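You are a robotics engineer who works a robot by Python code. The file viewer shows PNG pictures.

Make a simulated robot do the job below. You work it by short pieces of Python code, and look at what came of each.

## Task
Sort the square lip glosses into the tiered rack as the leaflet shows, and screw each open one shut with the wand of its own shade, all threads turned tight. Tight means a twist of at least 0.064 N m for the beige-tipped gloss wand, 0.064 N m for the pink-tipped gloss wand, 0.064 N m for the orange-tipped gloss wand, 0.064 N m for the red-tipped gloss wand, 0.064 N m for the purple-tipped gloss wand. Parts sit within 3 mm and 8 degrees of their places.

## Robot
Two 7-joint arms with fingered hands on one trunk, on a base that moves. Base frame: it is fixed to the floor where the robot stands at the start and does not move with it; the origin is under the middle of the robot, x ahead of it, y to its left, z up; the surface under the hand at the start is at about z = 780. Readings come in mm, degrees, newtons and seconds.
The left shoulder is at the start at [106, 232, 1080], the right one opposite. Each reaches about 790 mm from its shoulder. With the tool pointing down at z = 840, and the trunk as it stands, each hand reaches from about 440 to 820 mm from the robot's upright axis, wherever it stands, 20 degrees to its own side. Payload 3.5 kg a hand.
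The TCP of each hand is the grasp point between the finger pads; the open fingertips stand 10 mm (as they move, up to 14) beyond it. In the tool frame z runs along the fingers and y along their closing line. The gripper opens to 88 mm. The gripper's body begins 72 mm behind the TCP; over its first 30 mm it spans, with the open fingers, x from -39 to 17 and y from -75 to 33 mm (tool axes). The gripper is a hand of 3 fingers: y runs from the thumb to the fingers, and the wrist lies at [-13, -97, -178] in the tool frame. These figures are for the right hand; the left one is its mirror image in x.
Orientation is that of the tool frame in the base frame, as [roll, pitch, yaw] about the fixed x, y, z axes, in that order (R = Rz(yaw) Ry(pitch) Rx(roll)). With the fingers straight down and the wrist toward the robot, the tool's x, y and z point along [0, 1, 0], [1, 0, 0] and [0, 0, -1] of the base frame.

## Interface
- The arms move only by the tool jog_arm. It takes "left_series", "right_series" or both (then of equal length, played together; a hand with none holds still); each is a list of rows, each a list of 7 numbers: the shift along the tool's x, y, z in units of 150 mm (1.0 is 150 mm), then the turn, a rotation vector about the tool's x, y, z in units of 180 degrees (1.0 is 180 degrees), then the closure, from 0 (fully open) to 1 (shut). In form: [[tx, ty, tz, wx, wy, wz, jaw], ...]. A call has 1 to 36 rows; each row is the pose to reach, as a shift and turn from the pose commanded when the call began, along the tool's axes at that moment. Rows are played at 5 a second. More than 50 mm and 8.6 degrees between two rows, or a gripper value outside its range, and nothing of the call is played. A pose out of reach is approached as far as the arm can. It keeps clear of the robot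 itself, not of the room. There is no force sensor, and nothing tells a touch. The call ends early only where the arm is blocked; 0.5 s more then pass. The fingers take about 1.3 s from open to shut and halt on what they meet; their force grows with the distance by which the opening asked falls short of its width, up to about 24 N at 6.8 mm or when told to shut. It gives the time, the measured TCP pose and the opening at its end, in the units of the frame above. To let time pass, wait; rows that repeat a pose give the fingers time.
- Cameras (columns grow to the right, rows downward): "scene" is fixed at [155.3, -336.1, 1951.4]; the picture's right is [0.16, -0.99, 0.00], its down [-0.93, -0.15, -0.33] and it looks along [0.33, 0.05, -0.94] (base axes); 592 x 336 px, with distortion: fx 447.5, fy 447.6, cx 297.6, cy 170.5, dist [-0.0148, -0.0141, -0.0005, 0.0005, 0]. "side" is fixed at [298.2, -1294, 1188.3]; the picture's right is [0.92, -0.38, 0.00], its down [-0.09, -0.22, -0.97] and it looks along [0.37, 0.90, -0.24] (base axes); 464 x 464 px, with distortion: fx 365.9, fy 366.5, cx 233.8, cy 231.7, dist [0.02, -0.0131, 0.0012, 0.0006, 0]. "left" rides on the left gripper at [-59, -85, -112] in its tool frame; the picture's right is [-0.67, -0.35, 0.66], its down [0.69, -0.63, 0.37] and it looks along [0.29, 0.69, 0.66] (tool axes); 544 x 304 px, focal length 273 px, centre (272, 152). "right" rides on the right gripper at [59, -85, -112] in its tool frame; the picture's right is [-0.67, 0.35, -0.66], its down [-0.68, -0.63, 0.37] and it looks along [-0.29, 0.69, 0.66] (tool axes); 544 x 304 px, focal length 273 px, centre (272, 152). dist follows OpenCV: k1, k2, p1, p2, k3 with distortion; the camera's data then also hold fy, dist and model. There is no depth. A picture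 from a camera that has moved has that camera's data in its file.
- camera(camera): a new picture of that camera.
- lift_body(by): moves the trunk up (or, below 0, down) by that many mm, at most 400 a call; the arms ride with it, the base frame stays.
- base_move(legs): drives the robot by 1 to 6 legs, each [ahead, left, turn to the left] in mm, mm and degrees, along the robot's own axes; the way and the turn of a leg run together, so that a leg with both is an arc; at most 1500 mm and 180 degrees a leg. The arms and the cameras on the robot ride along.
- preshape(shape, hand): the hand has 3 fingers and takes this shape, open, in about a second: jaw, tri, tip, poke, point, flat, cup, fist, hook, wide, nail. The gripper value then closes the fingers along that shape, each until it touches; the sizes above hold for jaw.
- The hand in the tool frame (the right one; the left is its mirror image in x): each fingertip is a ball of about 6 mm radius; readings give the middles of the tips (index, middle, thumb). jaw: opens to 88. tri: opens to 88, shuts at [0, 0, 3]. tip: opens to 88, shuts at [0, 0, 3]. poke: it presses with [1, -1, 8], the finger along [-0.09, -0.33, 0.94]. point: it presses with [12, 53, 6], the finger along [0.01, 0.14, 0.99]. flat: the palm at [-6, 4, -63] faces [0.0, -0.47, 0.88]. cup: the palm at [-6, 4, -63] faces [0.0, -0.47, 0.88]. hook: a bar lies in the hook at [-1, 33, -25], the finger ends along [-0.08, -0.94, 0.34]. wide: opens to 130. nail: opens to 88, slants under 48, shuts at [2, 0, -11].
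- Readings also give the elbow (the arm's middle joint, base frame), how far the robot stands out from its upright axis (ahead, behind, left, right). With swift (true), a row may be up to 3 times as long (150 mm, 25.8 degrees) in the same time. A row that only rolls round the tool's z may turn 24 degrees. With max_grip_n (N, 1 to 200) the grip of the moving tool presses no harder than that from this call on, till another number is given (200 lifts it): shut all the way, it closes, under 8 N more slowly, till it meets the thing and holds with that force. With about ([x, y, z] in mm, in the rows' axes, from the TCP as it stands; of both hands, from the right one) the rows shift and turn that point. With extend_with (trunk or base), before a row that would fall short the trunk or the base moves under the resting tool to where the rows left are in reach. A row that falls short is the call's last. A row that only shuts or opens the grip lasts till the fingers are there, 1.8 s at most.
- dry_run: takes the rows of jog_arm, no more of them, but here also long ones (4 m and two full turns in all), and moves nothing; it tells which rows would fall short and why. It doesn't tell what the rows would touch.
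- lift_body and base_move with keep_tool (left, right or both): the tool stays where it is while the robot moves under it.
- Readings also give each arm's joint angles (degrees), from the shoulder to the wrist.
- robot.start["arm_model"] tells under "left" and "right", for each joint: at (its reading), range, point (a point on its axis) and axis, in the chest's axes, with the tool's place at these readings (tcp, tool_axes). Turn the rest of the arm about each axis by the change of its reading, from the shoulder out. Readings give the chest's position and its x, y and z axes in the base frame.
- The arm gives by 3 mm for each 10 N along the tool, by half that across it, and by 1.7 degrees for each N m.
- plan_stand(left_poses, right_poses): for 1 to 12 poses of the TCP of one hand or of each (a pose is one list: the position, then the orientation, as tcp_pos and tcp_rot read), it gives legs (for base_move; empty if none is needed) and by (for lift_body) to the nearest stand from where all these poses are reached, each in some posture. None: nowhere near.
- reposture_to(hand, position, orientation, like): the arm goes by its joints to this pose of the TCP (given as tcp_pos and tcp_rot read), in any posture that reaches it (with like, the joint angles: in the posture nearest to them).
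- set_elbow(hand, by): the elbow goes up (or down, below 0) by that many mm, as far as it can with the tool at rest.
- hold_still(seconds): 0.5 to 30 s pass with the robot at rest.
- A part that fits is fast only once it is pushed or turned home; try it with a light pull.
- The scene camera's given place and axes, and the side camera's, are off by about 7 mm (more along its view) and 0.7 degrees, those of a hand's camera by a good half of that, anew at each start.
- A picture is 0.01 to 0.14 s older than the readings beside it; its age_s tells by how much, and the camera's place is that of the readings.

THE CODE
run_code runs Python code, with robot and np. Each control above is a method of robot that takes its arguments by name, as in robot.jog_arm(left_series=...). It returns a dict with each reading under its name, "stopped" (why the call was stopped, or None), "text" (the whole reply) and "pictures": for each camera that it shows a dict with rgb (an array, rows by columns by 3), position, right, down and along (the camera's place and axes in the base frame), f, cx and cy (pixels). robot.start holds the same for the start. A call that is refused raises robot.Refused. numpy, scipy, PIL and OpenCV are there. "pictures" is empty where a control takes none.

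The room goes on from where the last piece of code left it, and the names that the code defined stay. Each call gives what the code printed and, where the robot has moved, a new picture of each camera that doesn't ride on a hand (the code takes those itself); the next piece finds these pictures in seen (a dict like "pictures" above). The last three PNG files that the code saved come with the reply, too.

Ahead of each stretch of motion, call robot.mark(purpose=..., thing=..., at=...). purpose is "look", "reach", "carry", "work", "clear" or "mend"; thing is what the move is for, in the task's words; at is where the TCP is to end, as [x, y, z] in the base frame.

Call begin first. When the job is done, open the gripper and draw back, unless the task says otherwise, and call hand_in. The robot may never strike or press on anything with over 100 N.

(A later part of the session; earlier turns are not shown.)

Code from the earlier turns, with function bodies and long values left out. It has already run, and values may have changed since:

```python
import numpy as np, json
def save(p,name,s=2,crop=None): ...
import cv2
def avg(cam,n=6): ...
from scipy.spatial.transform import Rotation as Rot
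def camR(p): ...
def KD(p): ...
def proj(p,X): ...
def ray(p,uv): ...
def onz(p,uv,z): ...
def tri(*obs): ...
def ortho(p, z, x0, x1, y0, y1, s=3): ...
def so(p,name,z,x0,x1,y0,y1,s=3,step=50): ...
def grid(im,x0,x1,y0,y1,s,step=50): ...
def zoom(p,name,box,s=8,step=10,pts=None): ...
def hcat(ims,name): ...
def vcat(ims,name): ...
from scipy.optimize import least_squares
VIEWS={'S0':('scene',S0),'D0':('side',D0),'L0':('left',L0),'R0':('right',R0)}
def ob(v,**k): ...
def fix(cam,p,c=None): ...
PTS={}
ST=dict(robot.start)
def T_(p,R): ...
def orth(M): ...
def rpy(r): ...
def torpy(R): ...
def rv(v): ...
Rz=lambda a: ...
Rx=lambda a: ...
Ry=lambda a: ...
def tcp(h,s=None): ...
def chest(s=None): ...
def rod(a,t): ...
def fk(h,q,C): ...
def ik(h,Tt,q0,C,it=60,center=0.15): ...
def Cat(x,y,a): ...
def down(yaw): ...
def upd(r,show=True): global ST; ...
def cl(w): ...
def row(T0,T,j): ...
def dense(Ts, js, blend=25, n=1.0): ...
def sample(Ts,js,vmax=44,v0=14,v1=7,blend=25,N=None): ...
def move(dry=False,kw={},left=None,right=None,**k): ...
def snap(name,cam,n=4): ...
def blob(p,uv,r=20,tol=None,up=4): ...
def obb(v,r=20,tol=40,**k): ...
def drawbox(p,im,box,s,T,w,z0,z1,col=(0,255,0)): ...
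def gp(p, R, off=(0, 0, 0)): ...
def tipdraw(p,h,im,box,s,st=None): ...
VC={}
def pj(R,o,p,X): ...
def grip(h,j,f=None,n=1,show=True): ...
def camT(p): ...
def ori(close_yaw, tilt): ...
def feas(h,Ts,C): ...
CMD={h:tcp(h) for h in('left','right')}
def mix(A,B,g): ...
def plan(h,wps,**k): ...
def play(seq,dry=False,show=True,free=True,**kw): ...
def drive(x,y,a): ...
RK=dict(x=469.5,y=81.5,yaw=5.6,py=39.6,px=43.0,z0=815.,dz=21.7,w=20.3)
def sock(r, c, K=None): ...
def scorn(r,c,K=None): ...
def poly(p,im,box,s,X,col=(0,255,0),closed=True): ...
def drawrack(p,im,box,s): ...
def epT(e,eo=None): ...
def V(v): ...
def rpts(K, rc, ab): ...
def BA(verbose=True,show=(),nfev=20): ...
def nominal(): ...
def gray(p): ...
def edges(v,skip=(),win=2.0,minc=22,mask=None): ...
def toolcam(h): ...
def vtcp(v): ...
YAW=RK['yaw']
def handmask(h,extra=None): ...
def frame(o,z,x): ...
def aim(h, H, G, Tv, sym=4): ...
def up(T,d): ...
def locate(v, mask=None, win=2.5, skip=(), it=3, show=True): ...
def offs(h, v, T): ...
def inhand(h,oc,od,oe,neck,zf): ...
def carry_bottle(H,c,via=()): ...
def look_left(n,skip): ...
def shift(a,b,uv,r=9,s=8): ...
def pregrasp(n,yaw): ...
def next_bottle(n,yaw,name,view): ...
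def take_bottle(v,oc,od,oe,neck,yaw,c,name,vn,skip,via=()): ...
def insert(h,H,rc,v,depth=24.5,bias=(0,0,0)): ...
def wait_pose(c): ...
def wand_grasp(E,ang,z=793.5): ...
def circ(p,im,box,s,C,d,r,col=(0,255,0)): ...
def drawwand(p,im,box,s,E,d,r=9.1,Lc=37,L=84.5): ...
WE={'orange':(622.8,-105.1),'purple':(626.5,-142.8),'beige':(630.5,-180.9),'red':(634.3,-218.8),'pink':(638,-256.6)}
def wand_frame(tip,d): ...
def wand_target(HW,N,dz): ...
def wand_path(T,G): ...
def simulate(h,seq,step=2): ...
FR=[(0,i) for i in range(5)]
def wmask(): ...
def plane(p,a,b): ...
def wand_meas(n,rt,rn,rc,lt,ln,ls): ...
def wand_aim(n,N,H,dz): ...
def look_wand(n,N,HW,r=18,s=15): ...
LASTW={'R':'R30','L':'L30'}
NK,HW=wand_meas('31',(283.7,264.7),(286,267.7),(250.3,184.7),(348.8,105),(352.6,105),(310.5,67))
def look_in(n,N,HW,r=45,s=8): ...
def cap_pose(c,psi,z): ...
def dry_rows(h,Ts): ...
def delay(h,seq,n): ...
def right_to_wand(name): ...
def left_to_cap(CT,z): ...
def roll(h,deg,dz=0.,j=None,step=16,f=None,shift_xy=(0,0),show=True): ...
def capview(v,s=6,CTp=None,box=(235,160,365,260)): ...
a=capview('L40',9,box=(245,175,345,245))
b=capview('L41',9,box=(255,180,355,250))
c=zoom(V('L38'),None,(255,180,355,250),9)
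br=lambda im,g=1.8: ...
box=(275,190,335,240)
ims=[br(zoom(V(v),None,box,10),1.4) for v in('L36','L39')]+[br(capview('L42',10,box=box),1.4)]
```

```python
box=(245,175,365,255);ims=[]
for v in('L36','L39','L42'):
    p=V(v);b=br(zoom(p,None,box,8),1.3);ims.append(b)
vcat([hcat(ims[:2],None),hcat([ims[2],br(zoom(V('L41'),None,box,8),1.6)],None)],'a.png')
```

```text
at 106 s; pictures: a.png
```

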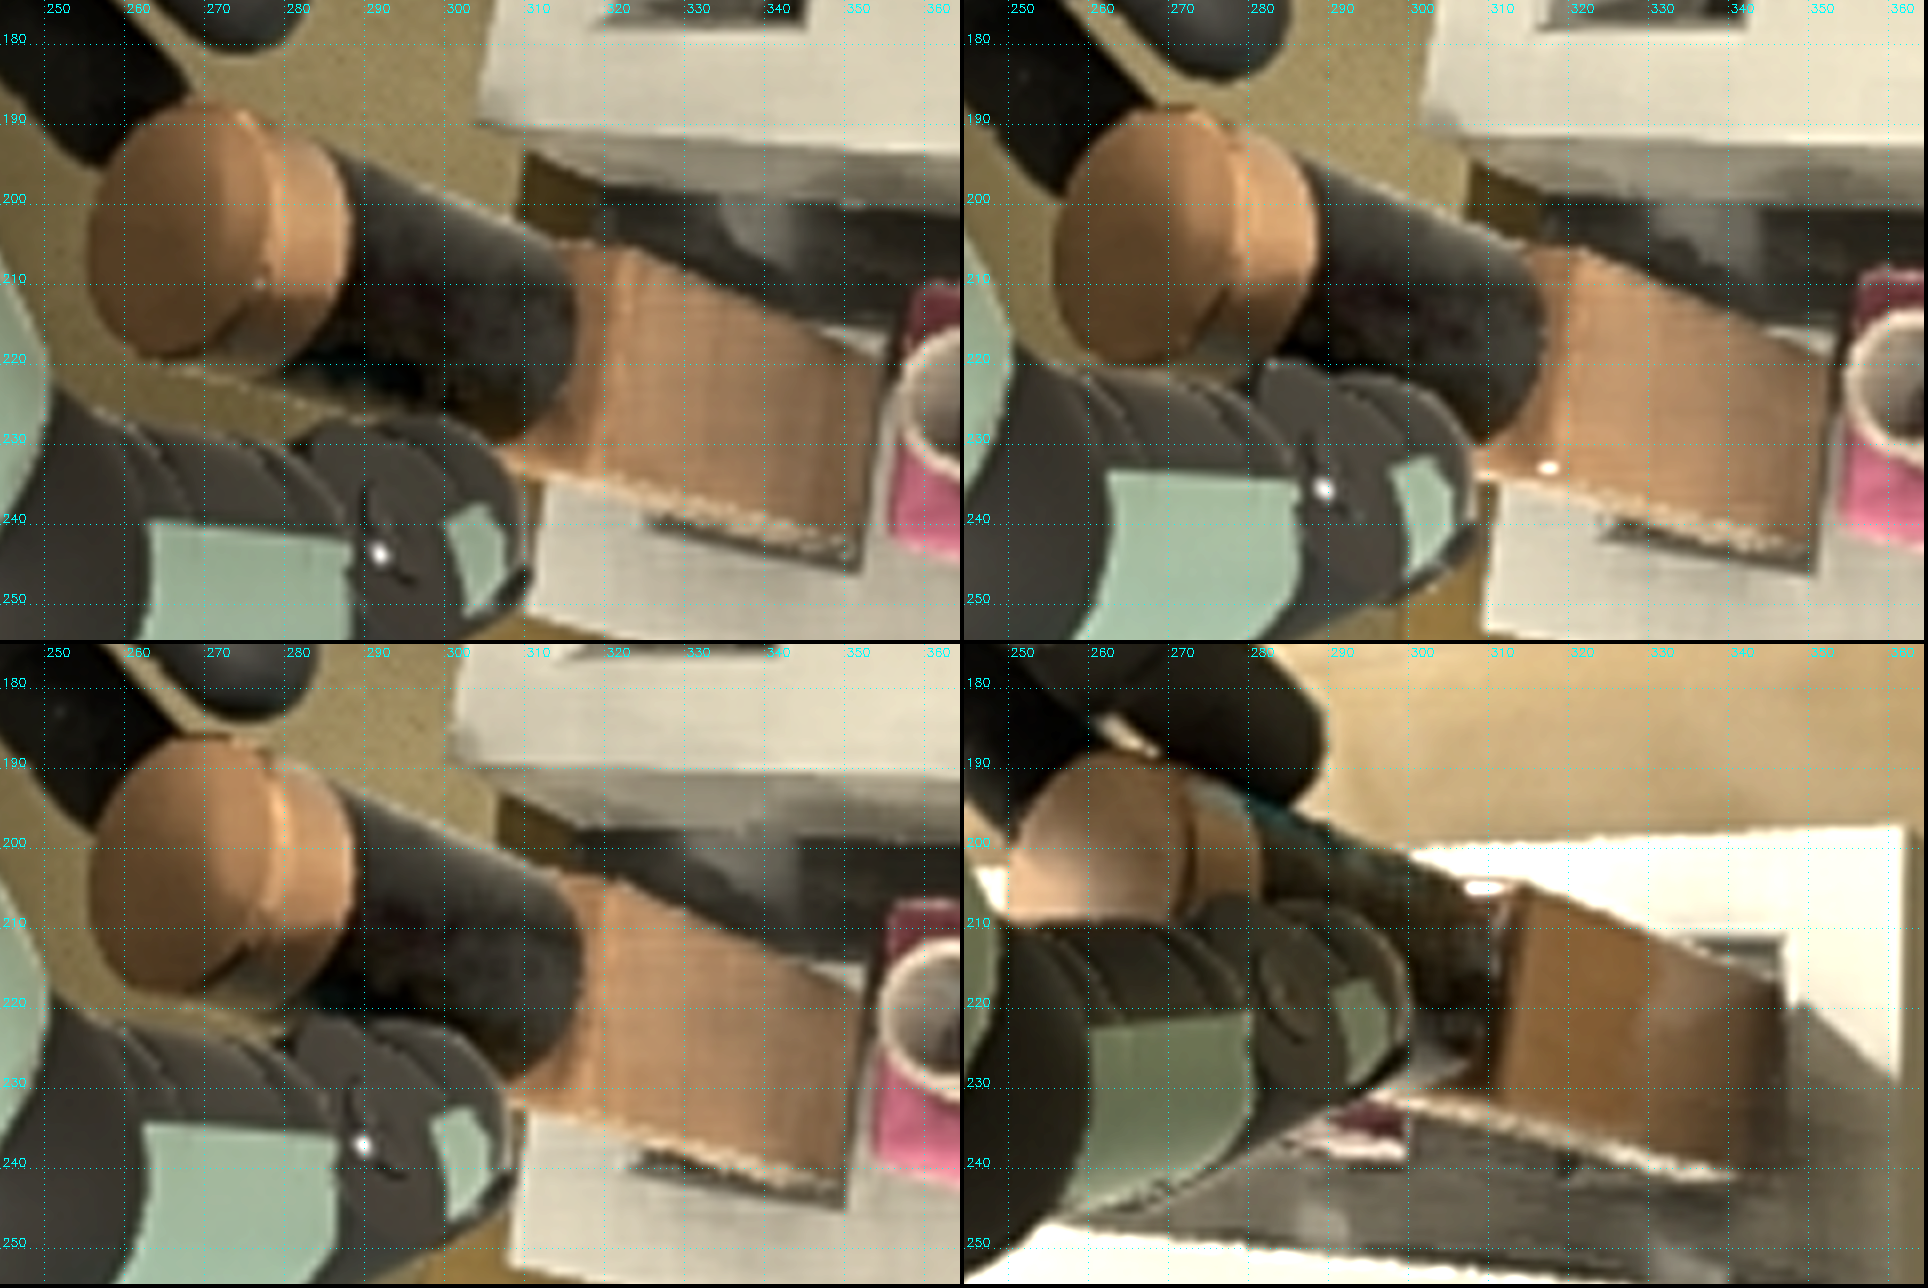

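```python
def cap_height(v,e1,e2,top):
    p=V(v);A,B=onz(p,e1,849.5),onz(p,e2,849.5);t=(B-A)/np.linalg.norm(B-A);n=np.array([-t[1],t[0],0]);n*=np.sign(n@(A-p['position']))
    o,d=ray(p,top);s=((A-o)@n+8.3)/(d@n);X=o+s*d;print(v,'cap top',X,'edge yaw',((np.degrees(np.arctan2(t[1],t[0]))-YAW+45)%90-45).round(1),'len',np.linalg.norm(B-A).round(1));return X
cap_height('L36',(322.2,205),(319.3,233),(267,204));cap_height('L39',(321,205.5),(318.5,233.5),(267.2,204.5));cap_height('L42',(321.3,204),(318,232),(267.2,202.2))
grip('left',1.0,14)
a=capview('L43',8,box=(245,165,355,250))
roll('left',180,dz=1.0)
b=capview('L44',8,box=(245,165,355,250));hcat([br(a,1.4),br(b,1.7)],'a.png')
```

```text
L36 cap top [415.   151.98 890.61] edge yaw 4.8 len 17.4
L39 cap top [415.2  151.42 889.35] edge yaw 3.9 len 17.3
L42 cap top [415.85 150.57 888.45] edge yaw 2.4 len 17.0
left w 11.4 [[-4.6, 11.5, 3.6], [8.3, 12.5, 3.9], [-0.2, -10.4, 2.0]] [417.1 149.8 880.3] None
L43 edges 48 rms 0.55 d [-0.05 -0.06 -0.21] [-0.55 -0.02  0.61] tcp [417.82 150.79 880.33]
t 110.8 axis at [415.89 150.96 880.51] err [ 0.98 -0.09 -0.51] [-0.17 -0.15  0.1 ] w 9.6 [[-5.4, 10.7, 3.1], [9.6, 10.7, 2.7], [-3.2, -10.9, 2.3]] q [102.  58. -86.  94. 163. -90. -64.] None
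L44 edges 15 rms 1.09 d [0.05 0.11 0.  ] [0.36 0.02 0.21] tcp [414.65 152.4  880.51]
at 111 s; pictures: scene, side, a.png
```

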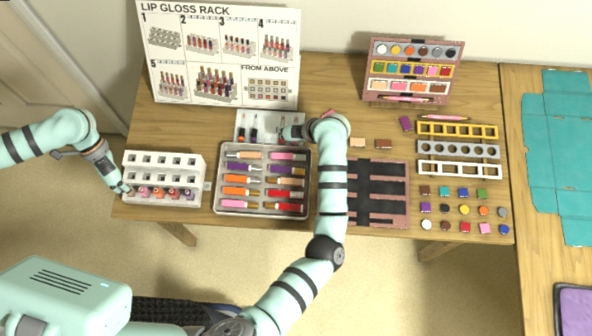

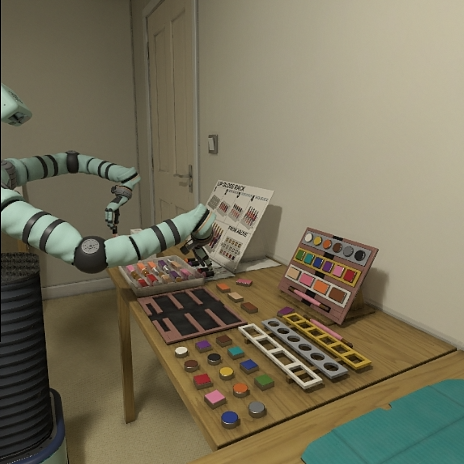

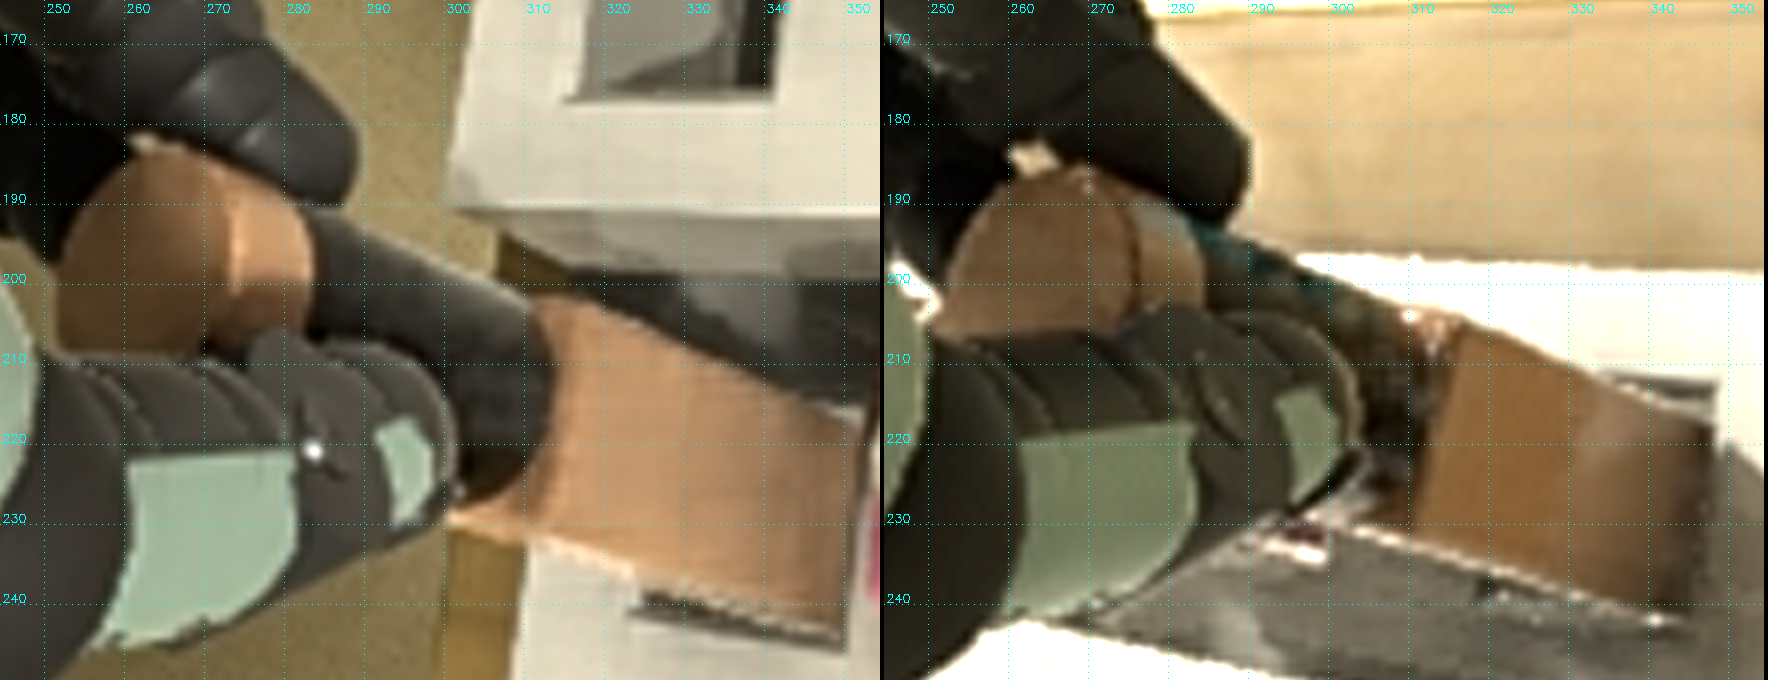

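```python
cap_height('L44',(316,205),(311.5,231),(263.5,201.5))
roll('left',12,dz=0)
a=br(zoom(V('L44'),None,(245,165,355,250),8),1.7);b=capview('L45',8,box=(245,165,355,250));hcat([a,br(b,1.7)],'a.png')
print(shift('L44','L45',(296,219),7),shift('L44','L45',(283,186),7))
```

```text
L44 cap top [415.98 148.23 887.11] edge yaw -1.4 len 16.2
t 111.7 axis at [416.48 151.79 882.  ] err [1.57 0.74 0.99] [-0.1  -0.05  0.3 ] w 9.7 [[-5.4, 10.7, 3.1], [9.6, 10.7, 2.7], [-2.1, -10.2, 2.1]] q [  96.   54.  -77.   90.  164. -106.  -62.] None
L45 edges 18 rms 0.78 d [ 0.1   0.22 -0.03] [ 0.42 -0.16  0.51] tcp [415.46 153.12 881.35]
(array([0, 0]), 0.9) (array([0, 0]), 0.97)
at 112 s; pictures: scene, side, a.png
```

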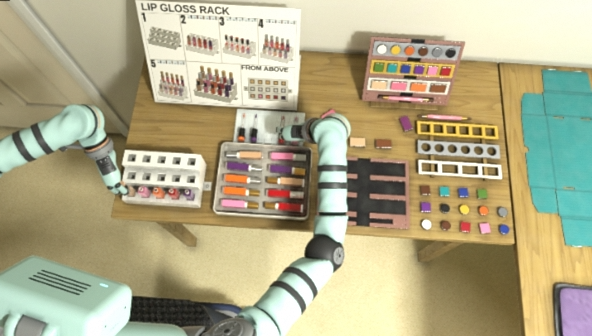

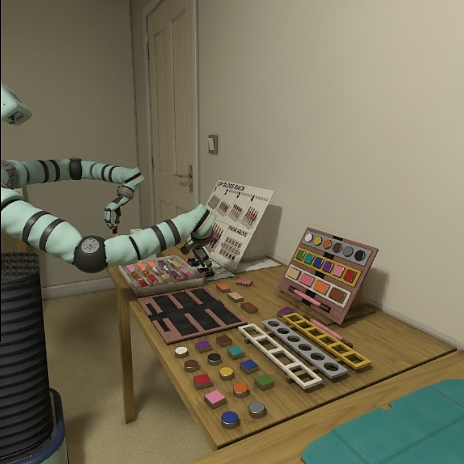

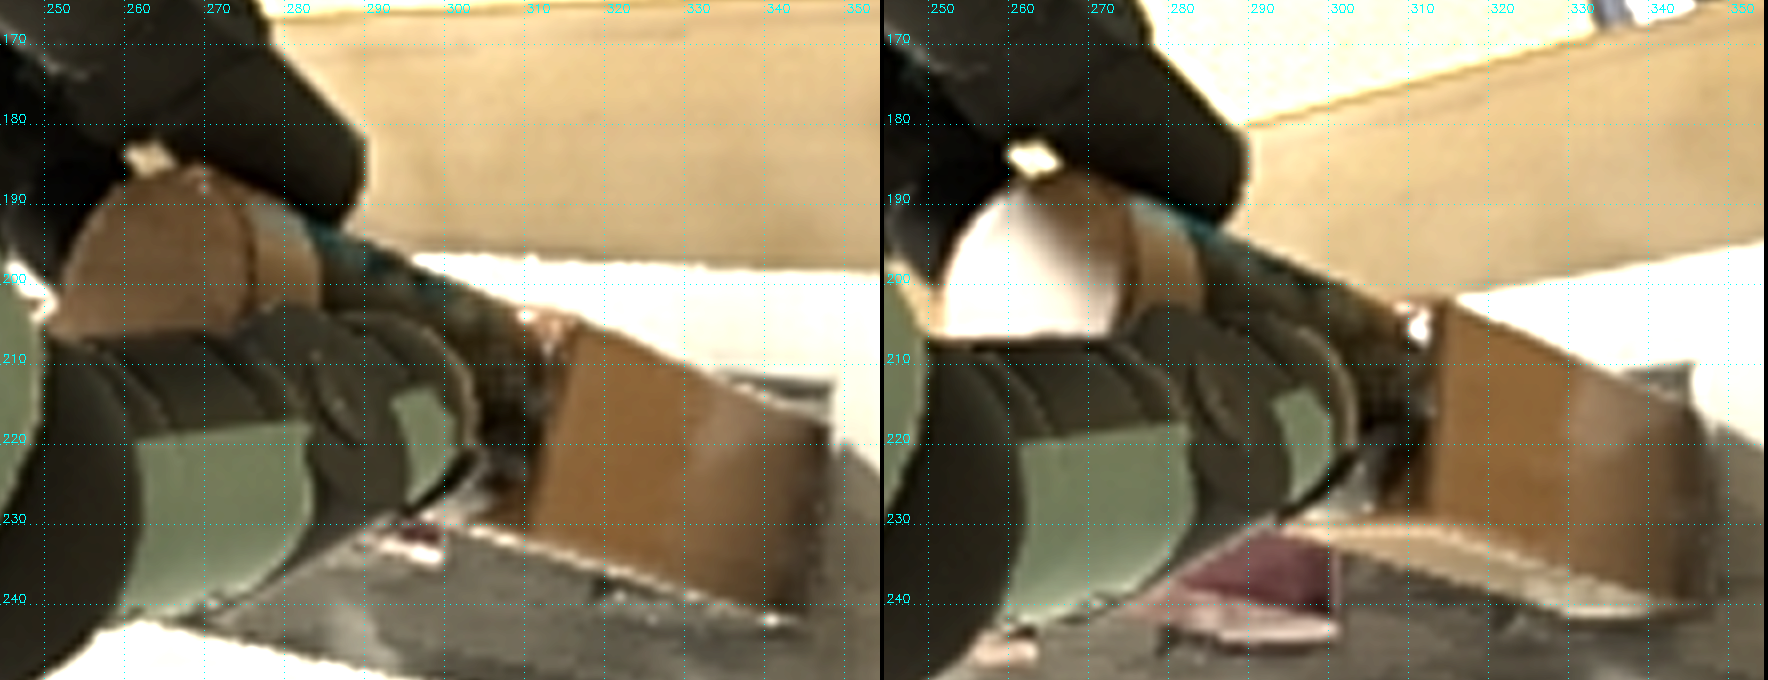

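```python
def reg(a,b,h='left'):
    # camera rotation between two pictures from far features (floor etc.), in tool axes, degrees
    A=cv2.cvtColor(VIEWS[a][1]['rgb'],cv2.COLOR_RGB2GRAY);B=cv2.cvtColor(VIEWS[b][1]['rgb'],cv2.COLOR_RGB2GRAY)
    m=np.full(A.shape,255,np.uint8);cv2.fillPoly(m,[np.array([(0,140),(190,85),(300,140),(365,200),(365,250),(280,285),(200,304),(0,304)],np.int32)],0)
    if h=='right':m=m[:,::-1].copy()
    P=cv2.goodFeaturesToTrack(A,400,.01,5,mask=m);Q,st,er=cv2.calcOpticalFlowPyrLK(A,B,P,None,winSize=(15,15),maxLevel=2)
    P=P[st==1];Q=Q[st==1];pa=V(a);tc=toolcam(h)
    # depth by the plane each ray most likely meets: table (inside its outline) or floor
    X=[]
    for u in P:
        x=onz(pa,u,790);l=Rz(-YAW)@(x-[RK['x'],RK['y'],0])
        ok=ray(pa,u)[1][2]<-.15
        X.append((x if (l[0]>-112 and l[1]<135) else onz(pa,u,0)) if ok else np.full(3,np.nan))
    X=np.array(X);k=~np.isnan(X[:,0]);X=X[k];Q=Q[k];T=vtcp(a);Xt=(X-T[:3,3])@T[:3,:3]
    f=lambda x:(pj(camR(tc),tc['position'],tc,(Xt-x[3:])@rv(x[:3]))-Q).ravel()
    s=least_squares(f,np.zeros(6),loss='cauchy',f_scale=.2);return s.x,len(Q),float(np.median(np.abs(f(s.x))))
snap('L45','left',10);T1=tcp('left')
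robot.mark(purpose='clear',thing='beige-tipped gloss wand',at=up(CMD['left'],40)[:3,3].tolist())
grip('left',cl(28))
snap('L46','left',10);locate('L46',handmask('left'),skip=FR)
print(reg('L45','L46'),np.degrees(Rot.from_matrix(T1[:3,:3].T@tcp('left')[:3,:3]).as_rotvec()))
hcat([br(zoom(V('L46'),None,(245,165,355,250),8),1.7),zoom(V('L46'),None,(0,0,544,304),1.6,0)],'a.png')
```

```text
left w 27.2 [[-4.7, 19.9, 3.7], [9.0, 21.1, 3.1], [-1.2, -20.6, 4.2]] [415.  153.5 882.4] None
L46 edges 15 rms 0.81 d [ 0.06  0.16 -0.07] [ 0.73 -0.26  0.32] tcp [415.14 153.49 881.83]
(array([ 0.02, -0.04,  0.01, -0.28,  0.06, -0.63]), 190, 0.14521077318953246) [-0.  -0.   0.1]
at 113 s; pictures: scene, side, a.png
```

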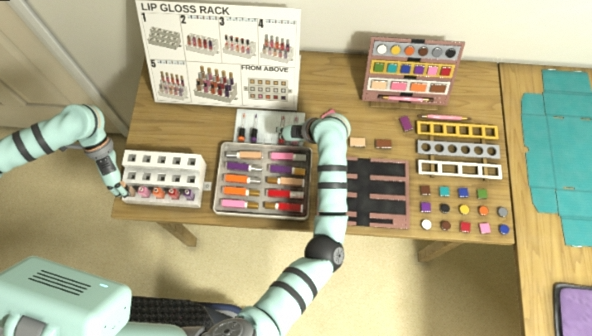

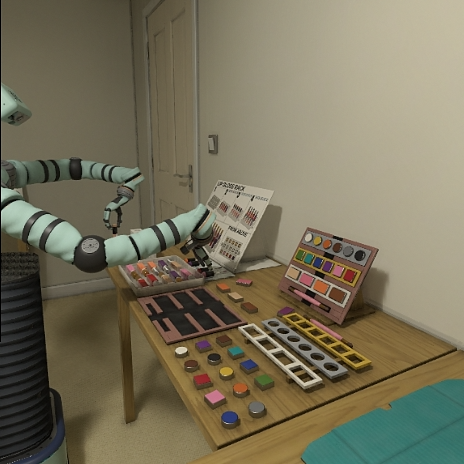

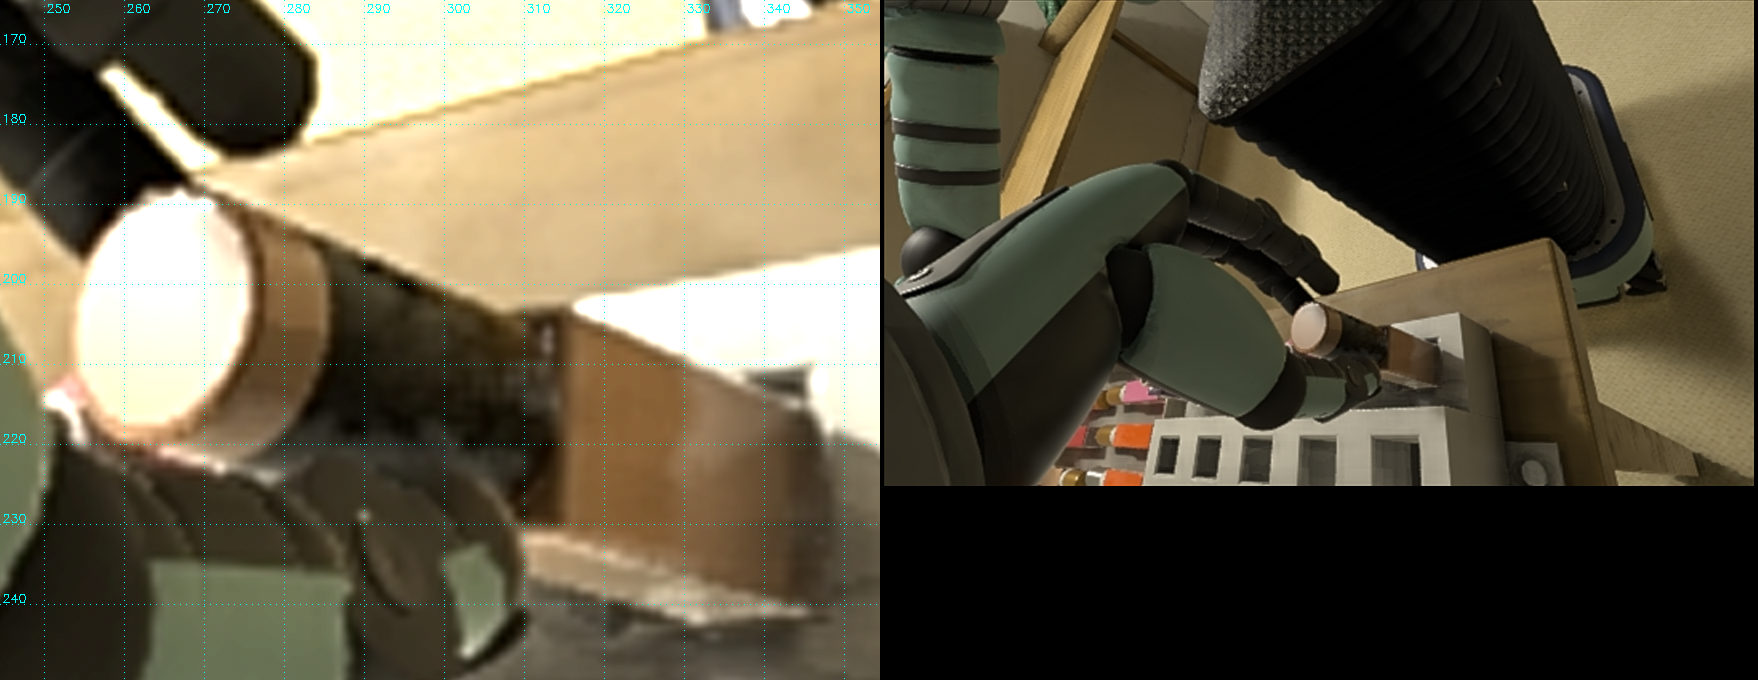

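```python
def enh(v,box,s=14,lo=0,hi=70):
    g=gray(VIEWS[v][1]);g=np.clip((g-lo)/(hi-lo)*255,0,255).astype(np.uint8);return zoom(np.dstack([g]*3),None,box,s,0)
box=(280,188,320,232)
hcat([enh('L44',box,11,5,55),enh('L45',box,11,5,55),enh('L46',box,11,5,55),enh('L42',box,11,5,80)],'a.png')
for v,e1,e2,t in [('L46',(315.3,203),(314.8,230.5),(264.7,203.5))]: cap_height(v,e1,e2,t)
```

```text
L46 cap top [416.39 149.05 887.21] edge yaw -2.8 len 17.2
at 113 s; pictures: a.png
```

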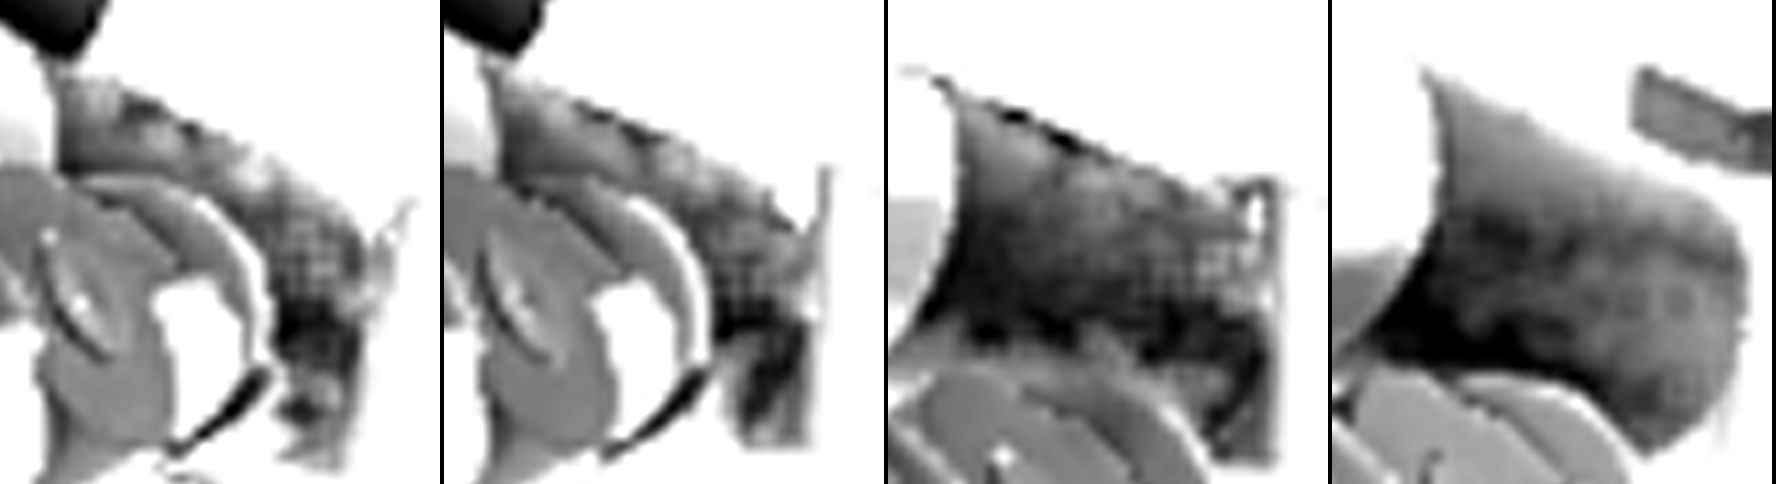

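```python
robot.mark(purpose='work',thing='beige-tipped gloss wand',at=CMD['left'][:3,3].tolist())
roll('left',-192,dz=-0.5,step=22)
box=(250,180,335,240)
snap('L47','left',10);locate('L47',handmask('left'),skip=FR)
ims=[br(zoom(V(v),None,box,10),1.3) for v in('L42','L47')];hcat(ims,'a.png')
```

```text
t 115.5 axis at [414.71 150.54 881.89] err [-0.19 -0.51  0.39] [-0.16 -0.29  0.1 ] w 27.1 [[-4.7, 19.9, 3.7], [9.0, 21.1, 3.1], [-0.4, -21.1, 2.8]] q [ 133.   44. -115.  122.  108.  -95.  173.] None
L47 edges 50 rms 0.62 d [-0.03  0.01 -0.09] [-0.18  0.12  0.44] tcp [416.25 149.42 882.48]
at 115 s; pictures: scene, side, a.png
```

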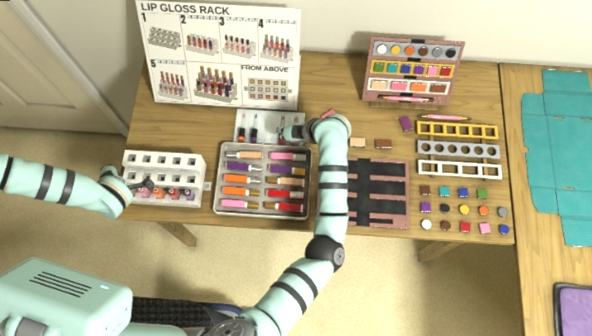

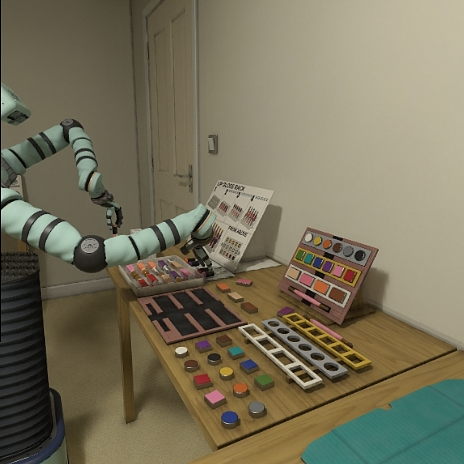

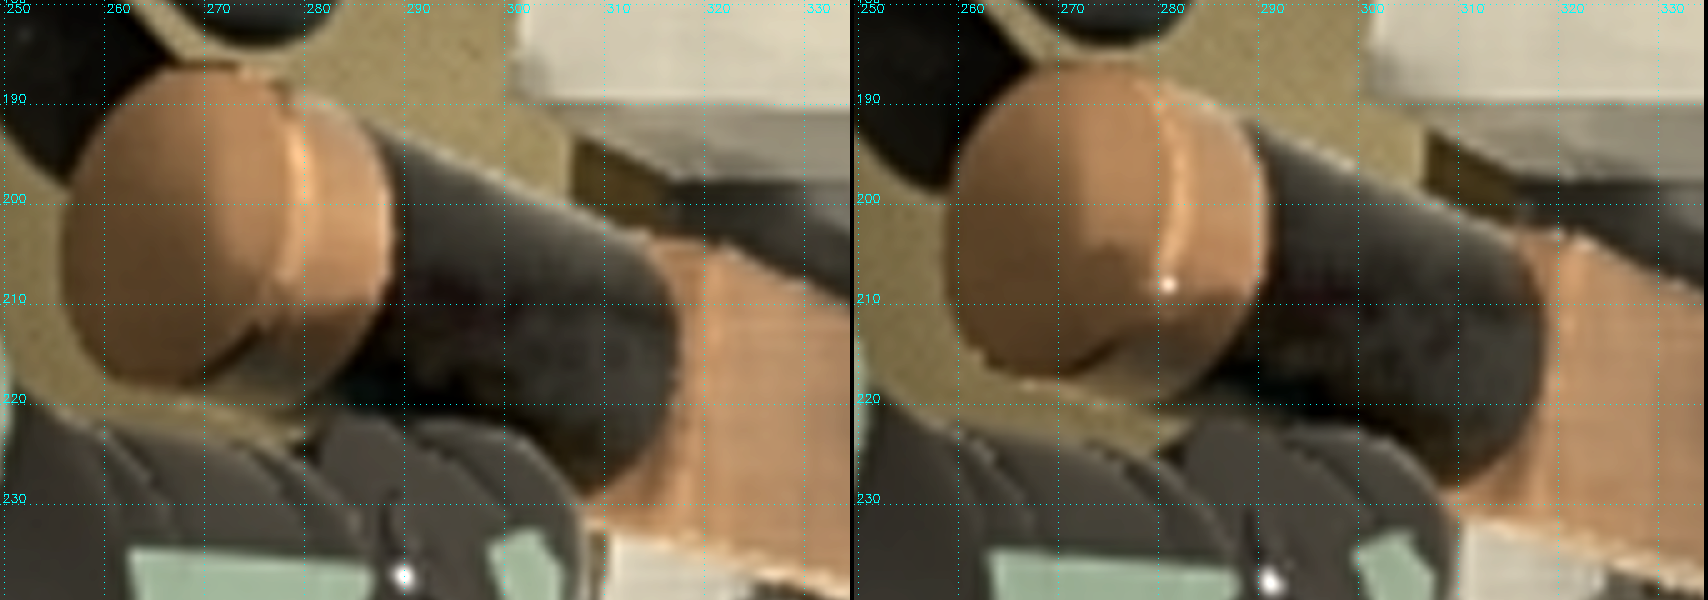

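```python
cap_height('L47',(321.7,203.5),(318,232),(270,201.6))
grip('left',1.0,200)
snap('L48','left',10)
roll('left',90,dz=0.3,step=13)
snap('L49','left',10);T1=tcp('left')
grip('left',cl(28))
snap('L50','left',10);locate('L50',handmask('left'),skip=FR)
print(reg('L49','L50'),shift('L48','L49',(296,222),7),shift('L48','L49',(283,186),7))
ims=[br(zoom(V(v),None,box,10),1.3) for v in('L48','L49','L47','L50')];vcat([hcat(ims[:2],None),hcat(ims[2:],None)],'a.png')
```

```text
L47 cap top [415.75 150.46 887.31] edge yaw 1.3 len 17.6
left w 10.7 [[-5.3, 12.1, 3.4], [9.7, 10.4, 3.0], [0.8, -11.8, 2.6]] [417.  150.8 881.6] None
t 118.7 axis at [416.74 151.08 881.51] err [1.83 0.04 0.29] [-0.27 -0.86 -0.2 ] w 5.4 [[-3.0, 12.0, 4.1], [9.0, 2.6, -0.6], [-15.7, 1.0, -0.7]] q [ 118.   74. -109.  128.   77.  -38.   55.] None
left w 28.9 [[-4.2, 20.6, 3.0], [8.8, 21.5, 3.0], [-0.3, -20.5, 3.7]] [413.7 150.9 881.3] None
L50 edges 49 rms 0.51 d [0.02 0.11 0.04] [ 0.89 -0.19 -0.04] tcp [414.77 151.91 880.79]
(array([ 0.37, -0.45, -0.21, -1.47, -2.29, -0.05]), 265, 0.0754973345426535) (array([-6,  0]), 0.52) (array([2, 1]), 0.61)
at 120 s; pictures: scene, side, a.png
```

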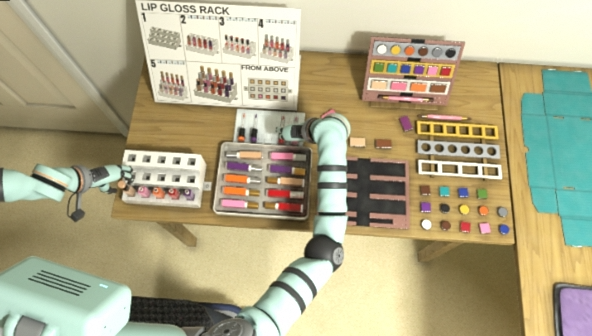

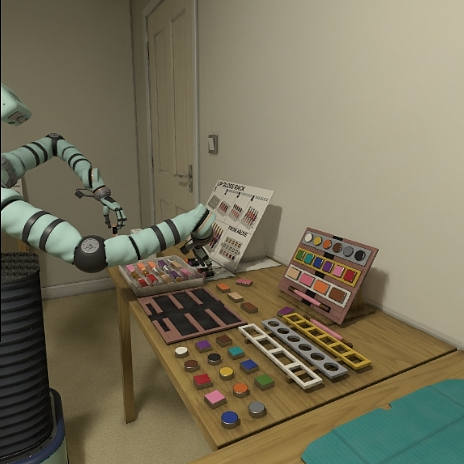

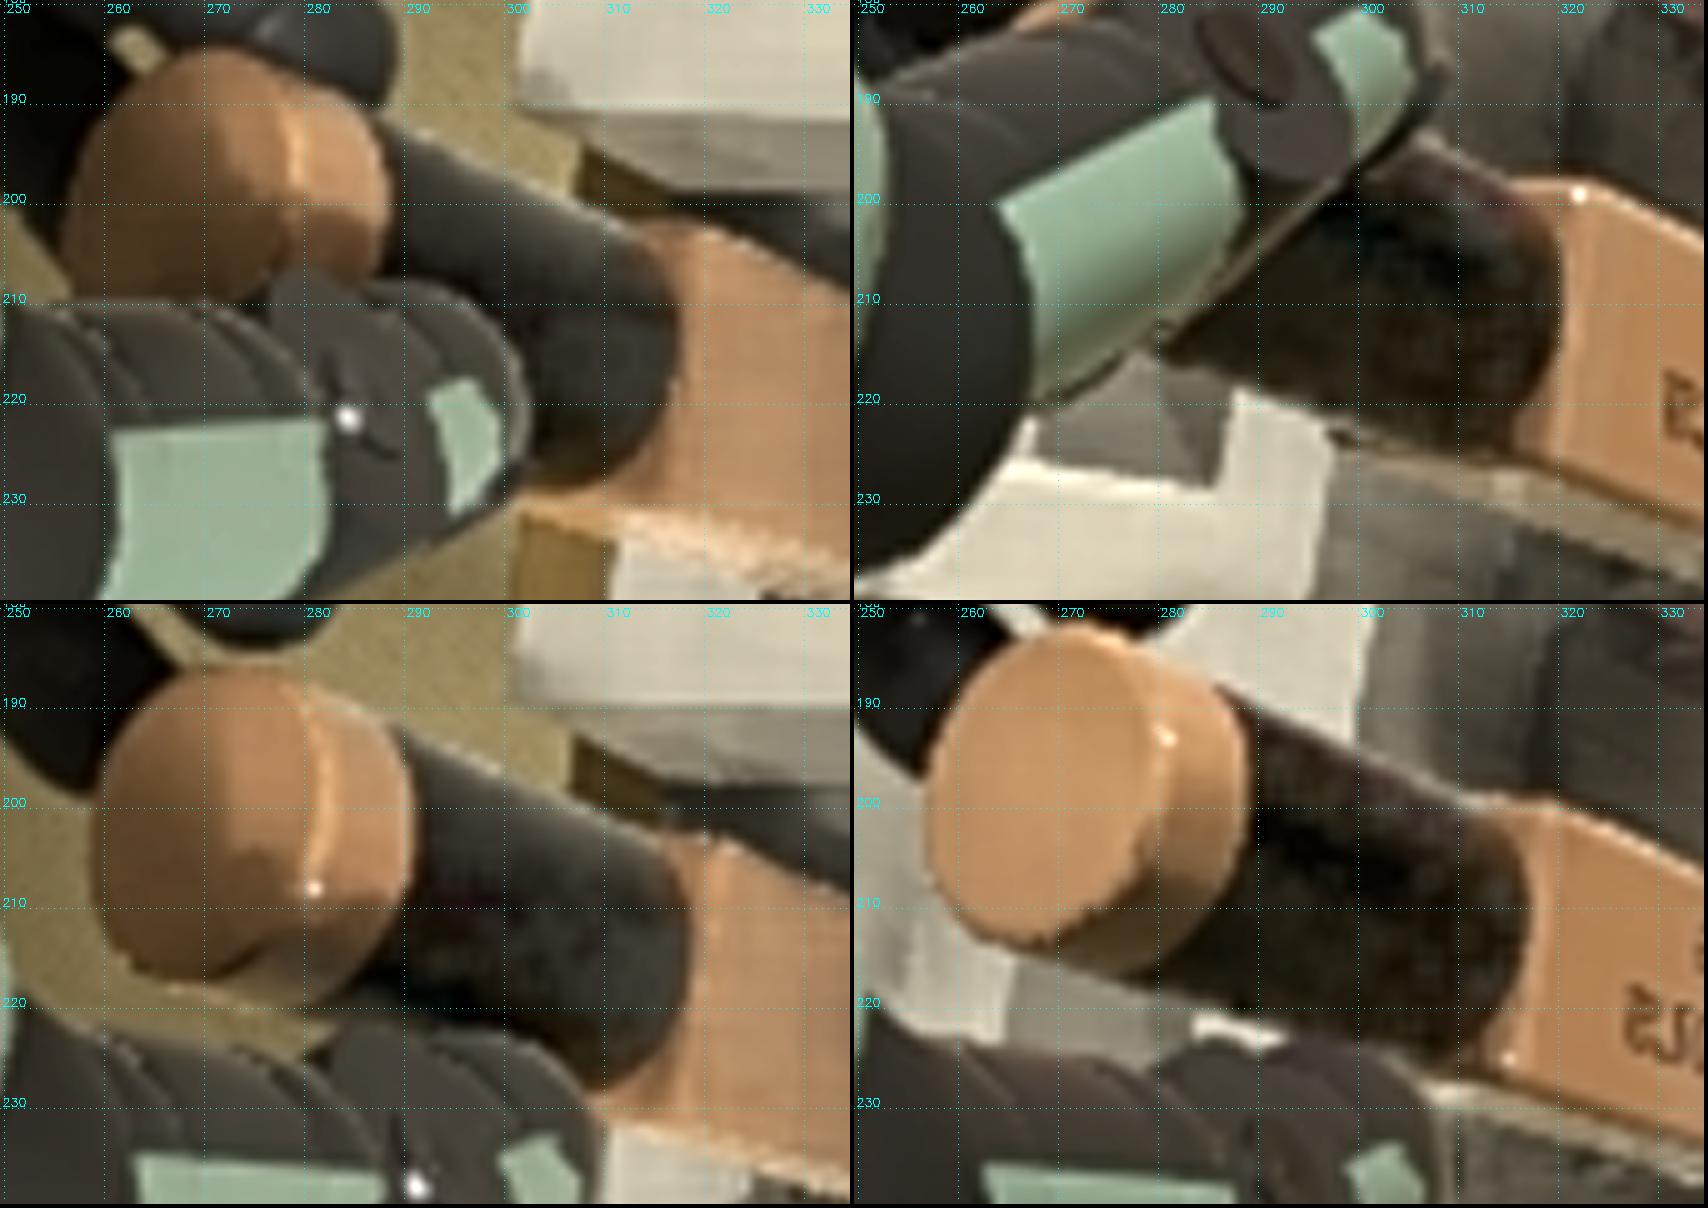

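```python
cap_height('L50',(320.3,200),(315,225),(268.2,197.7))
def wand_check(v,name):
    p=snap(v,'right');box=(170,140,300,290);b=br(zoom(p,None,box,6),1.4);drawwand(p,b,box,6,[*WE[name],793.2],Rz(5.5)[:,0],8.9,35,84);return b
hcat([wand_check('R51','pink'),zoom(V('L50'),None,(200,0,544,304),2.9,0)],'a.png')
```

```text
L50 cap top [417.21 150.59 886.38] edge yaw -4.0 len 15.7
at 120 s; pictures: a.png
```

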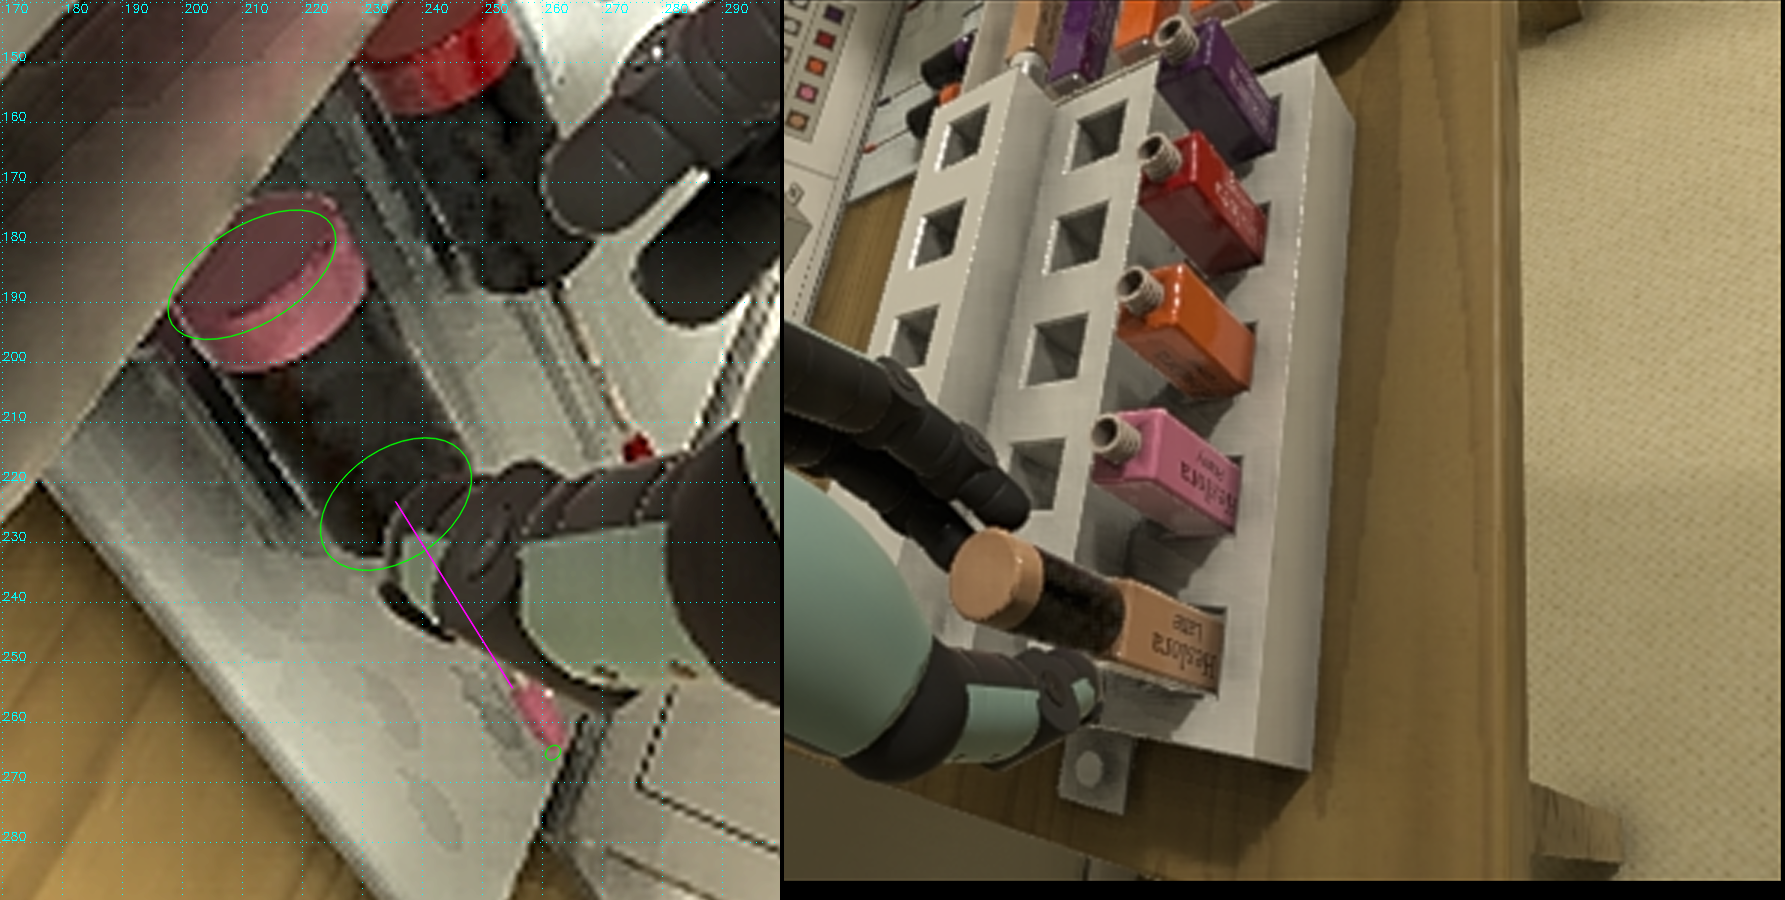

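```python
def wait_pose(c): return T_(sock(0,c)[:3,3]*[1,1,0]+[22,74,908],down(-42))
HW0=HW.copy()
def fetch_wand(name,c,v,NKc):
    G=offs('right',v,wand_grasp(WE[name],5.5,793.2))
    robot.mark(purpose='reach',thing=name+'-tipped gloss wand',at=G[:3,3].tolist())
    T=CMD['left']
    play({'right':plan('right',[up(G,14),up(G,-1)],blend=5,vmax=20),'left':plan('left',[T_([T[0,3],T[1,3],908],T[:3,:3]),wait_pose(c)],blend=8,vmax=30)})
    grip('right',1.0,6)
    assert 7<ST['right_grip_width']<19
    snap(v+'g','right')
    G=wand_target(HW0,NKc,10);w=wand_path(CMD['right'],G)
    robot.mark(purpose='carry',thing=name+'-tipped gloss wand',at=up(G,-60)[:3,3].tolist())
    move(right=w)
def look_wand(n,N,HW,r=20,s=13.5,c=None):
    snap('R'+n,'right');snap('L'+n,'left')
    VC['R'+n]=VC.get(LASTW['R'],np.zeros(6)).copy()
    if c is not None: locate('L'+n,handmask('left'),skip=FR+[(1,k) for k in range(c+1)]+[(2,k) for k in range(c+1,5)]);LASTW['L']='L'+n
    else: VC['L'+n]=VC.get(LASTW['L'],np.zeros(6)).copy()
    T=vtcp('R'+n)@HW;ims=[];im2=[]
    for v in('R'+n,'L'+n):
        p=V(v);cc=proj(p,np.array(N)+[0,0,7])[0];box=(cc[0]-r,cc[1]-r,cc[0]+r,cc[1]+r);ims.append(br(zoom(p,None,box,s,pts=proj(p,[T[:3,3],N])),1.4))
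    p=V('R'+n);im2.append(zoom(p,None,(226,163,276,213),540/50,pts=proj(p,[T[:3,3]+84*T[:3,2]])))
    p=V('L'+n);cc=proj(p,T[:3,3]+38*T[:3,2])[0];im2.append(br(zoom(p,None,(cc[0]-25,cc[1]-25,cc[0]+25,cc[1]+25),540/50,pts=[cc]),1.4))
    hcat([hcat(ims,None)[:540],hcat(im2,None)[:540]],None);vcat([hcat(ims,None),hcat(im2,None)],'a.png');print(ST['right_fingertips'])
WE['pink']=(638,-255.4)
NK=np.array([*PTS['N1'][:2],859.0])
fetch_wand('pink',1,'R51',NK)
look_wand('52',NK,HW0,c=1)
```

```text
right t 121.3 n 4 pos [ 653.5 -254.4  797.8] err [ 0.94 -0.98  2.42] [-0.17 -0.11 -0.3 ] w 28.7 q [ 56.  43.  -8.  60. 108. -94. -68.] elb [ 312. -373.  923.]
left t 121.3 n 4 pos [443.2 184.2 909.3] err [1.8  0.77 1.3 ] [-0.34 -0.23 -0.1 ] w 28.9 q [ 121.   77. -109.  121.   97.  -37.   34.] elb [ 200.  463. 1190.]
right w 13.5 [[4.6, 12.5, 3.0], [-9.1, 12.8, 3.0], [-0.1, -12.7, 1.2]] [ 653.  -252.8  798.3] None
right t 127.8 n 20 pos [422.1 105.3 940.7] err [0.9  0.16 0.22] [-0.1  -0.12  0.24] w 10.9 q [ 54.  28. -36. 127.  54. -83. 122.] elb [ 301. -296.  866.]
L52 edges 25 rms 0.48 d [-0.05  0.14  0.17] [ 0.5   0.23 -0.08] tcp [444.25 185.96 906.77]
[[4.7, 12.2, 4.1], [-9.1, 12.8, 3.0], [-0.2, -13.3, 2.0]]
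at 128 s; pictures: scene, side, a.png
```

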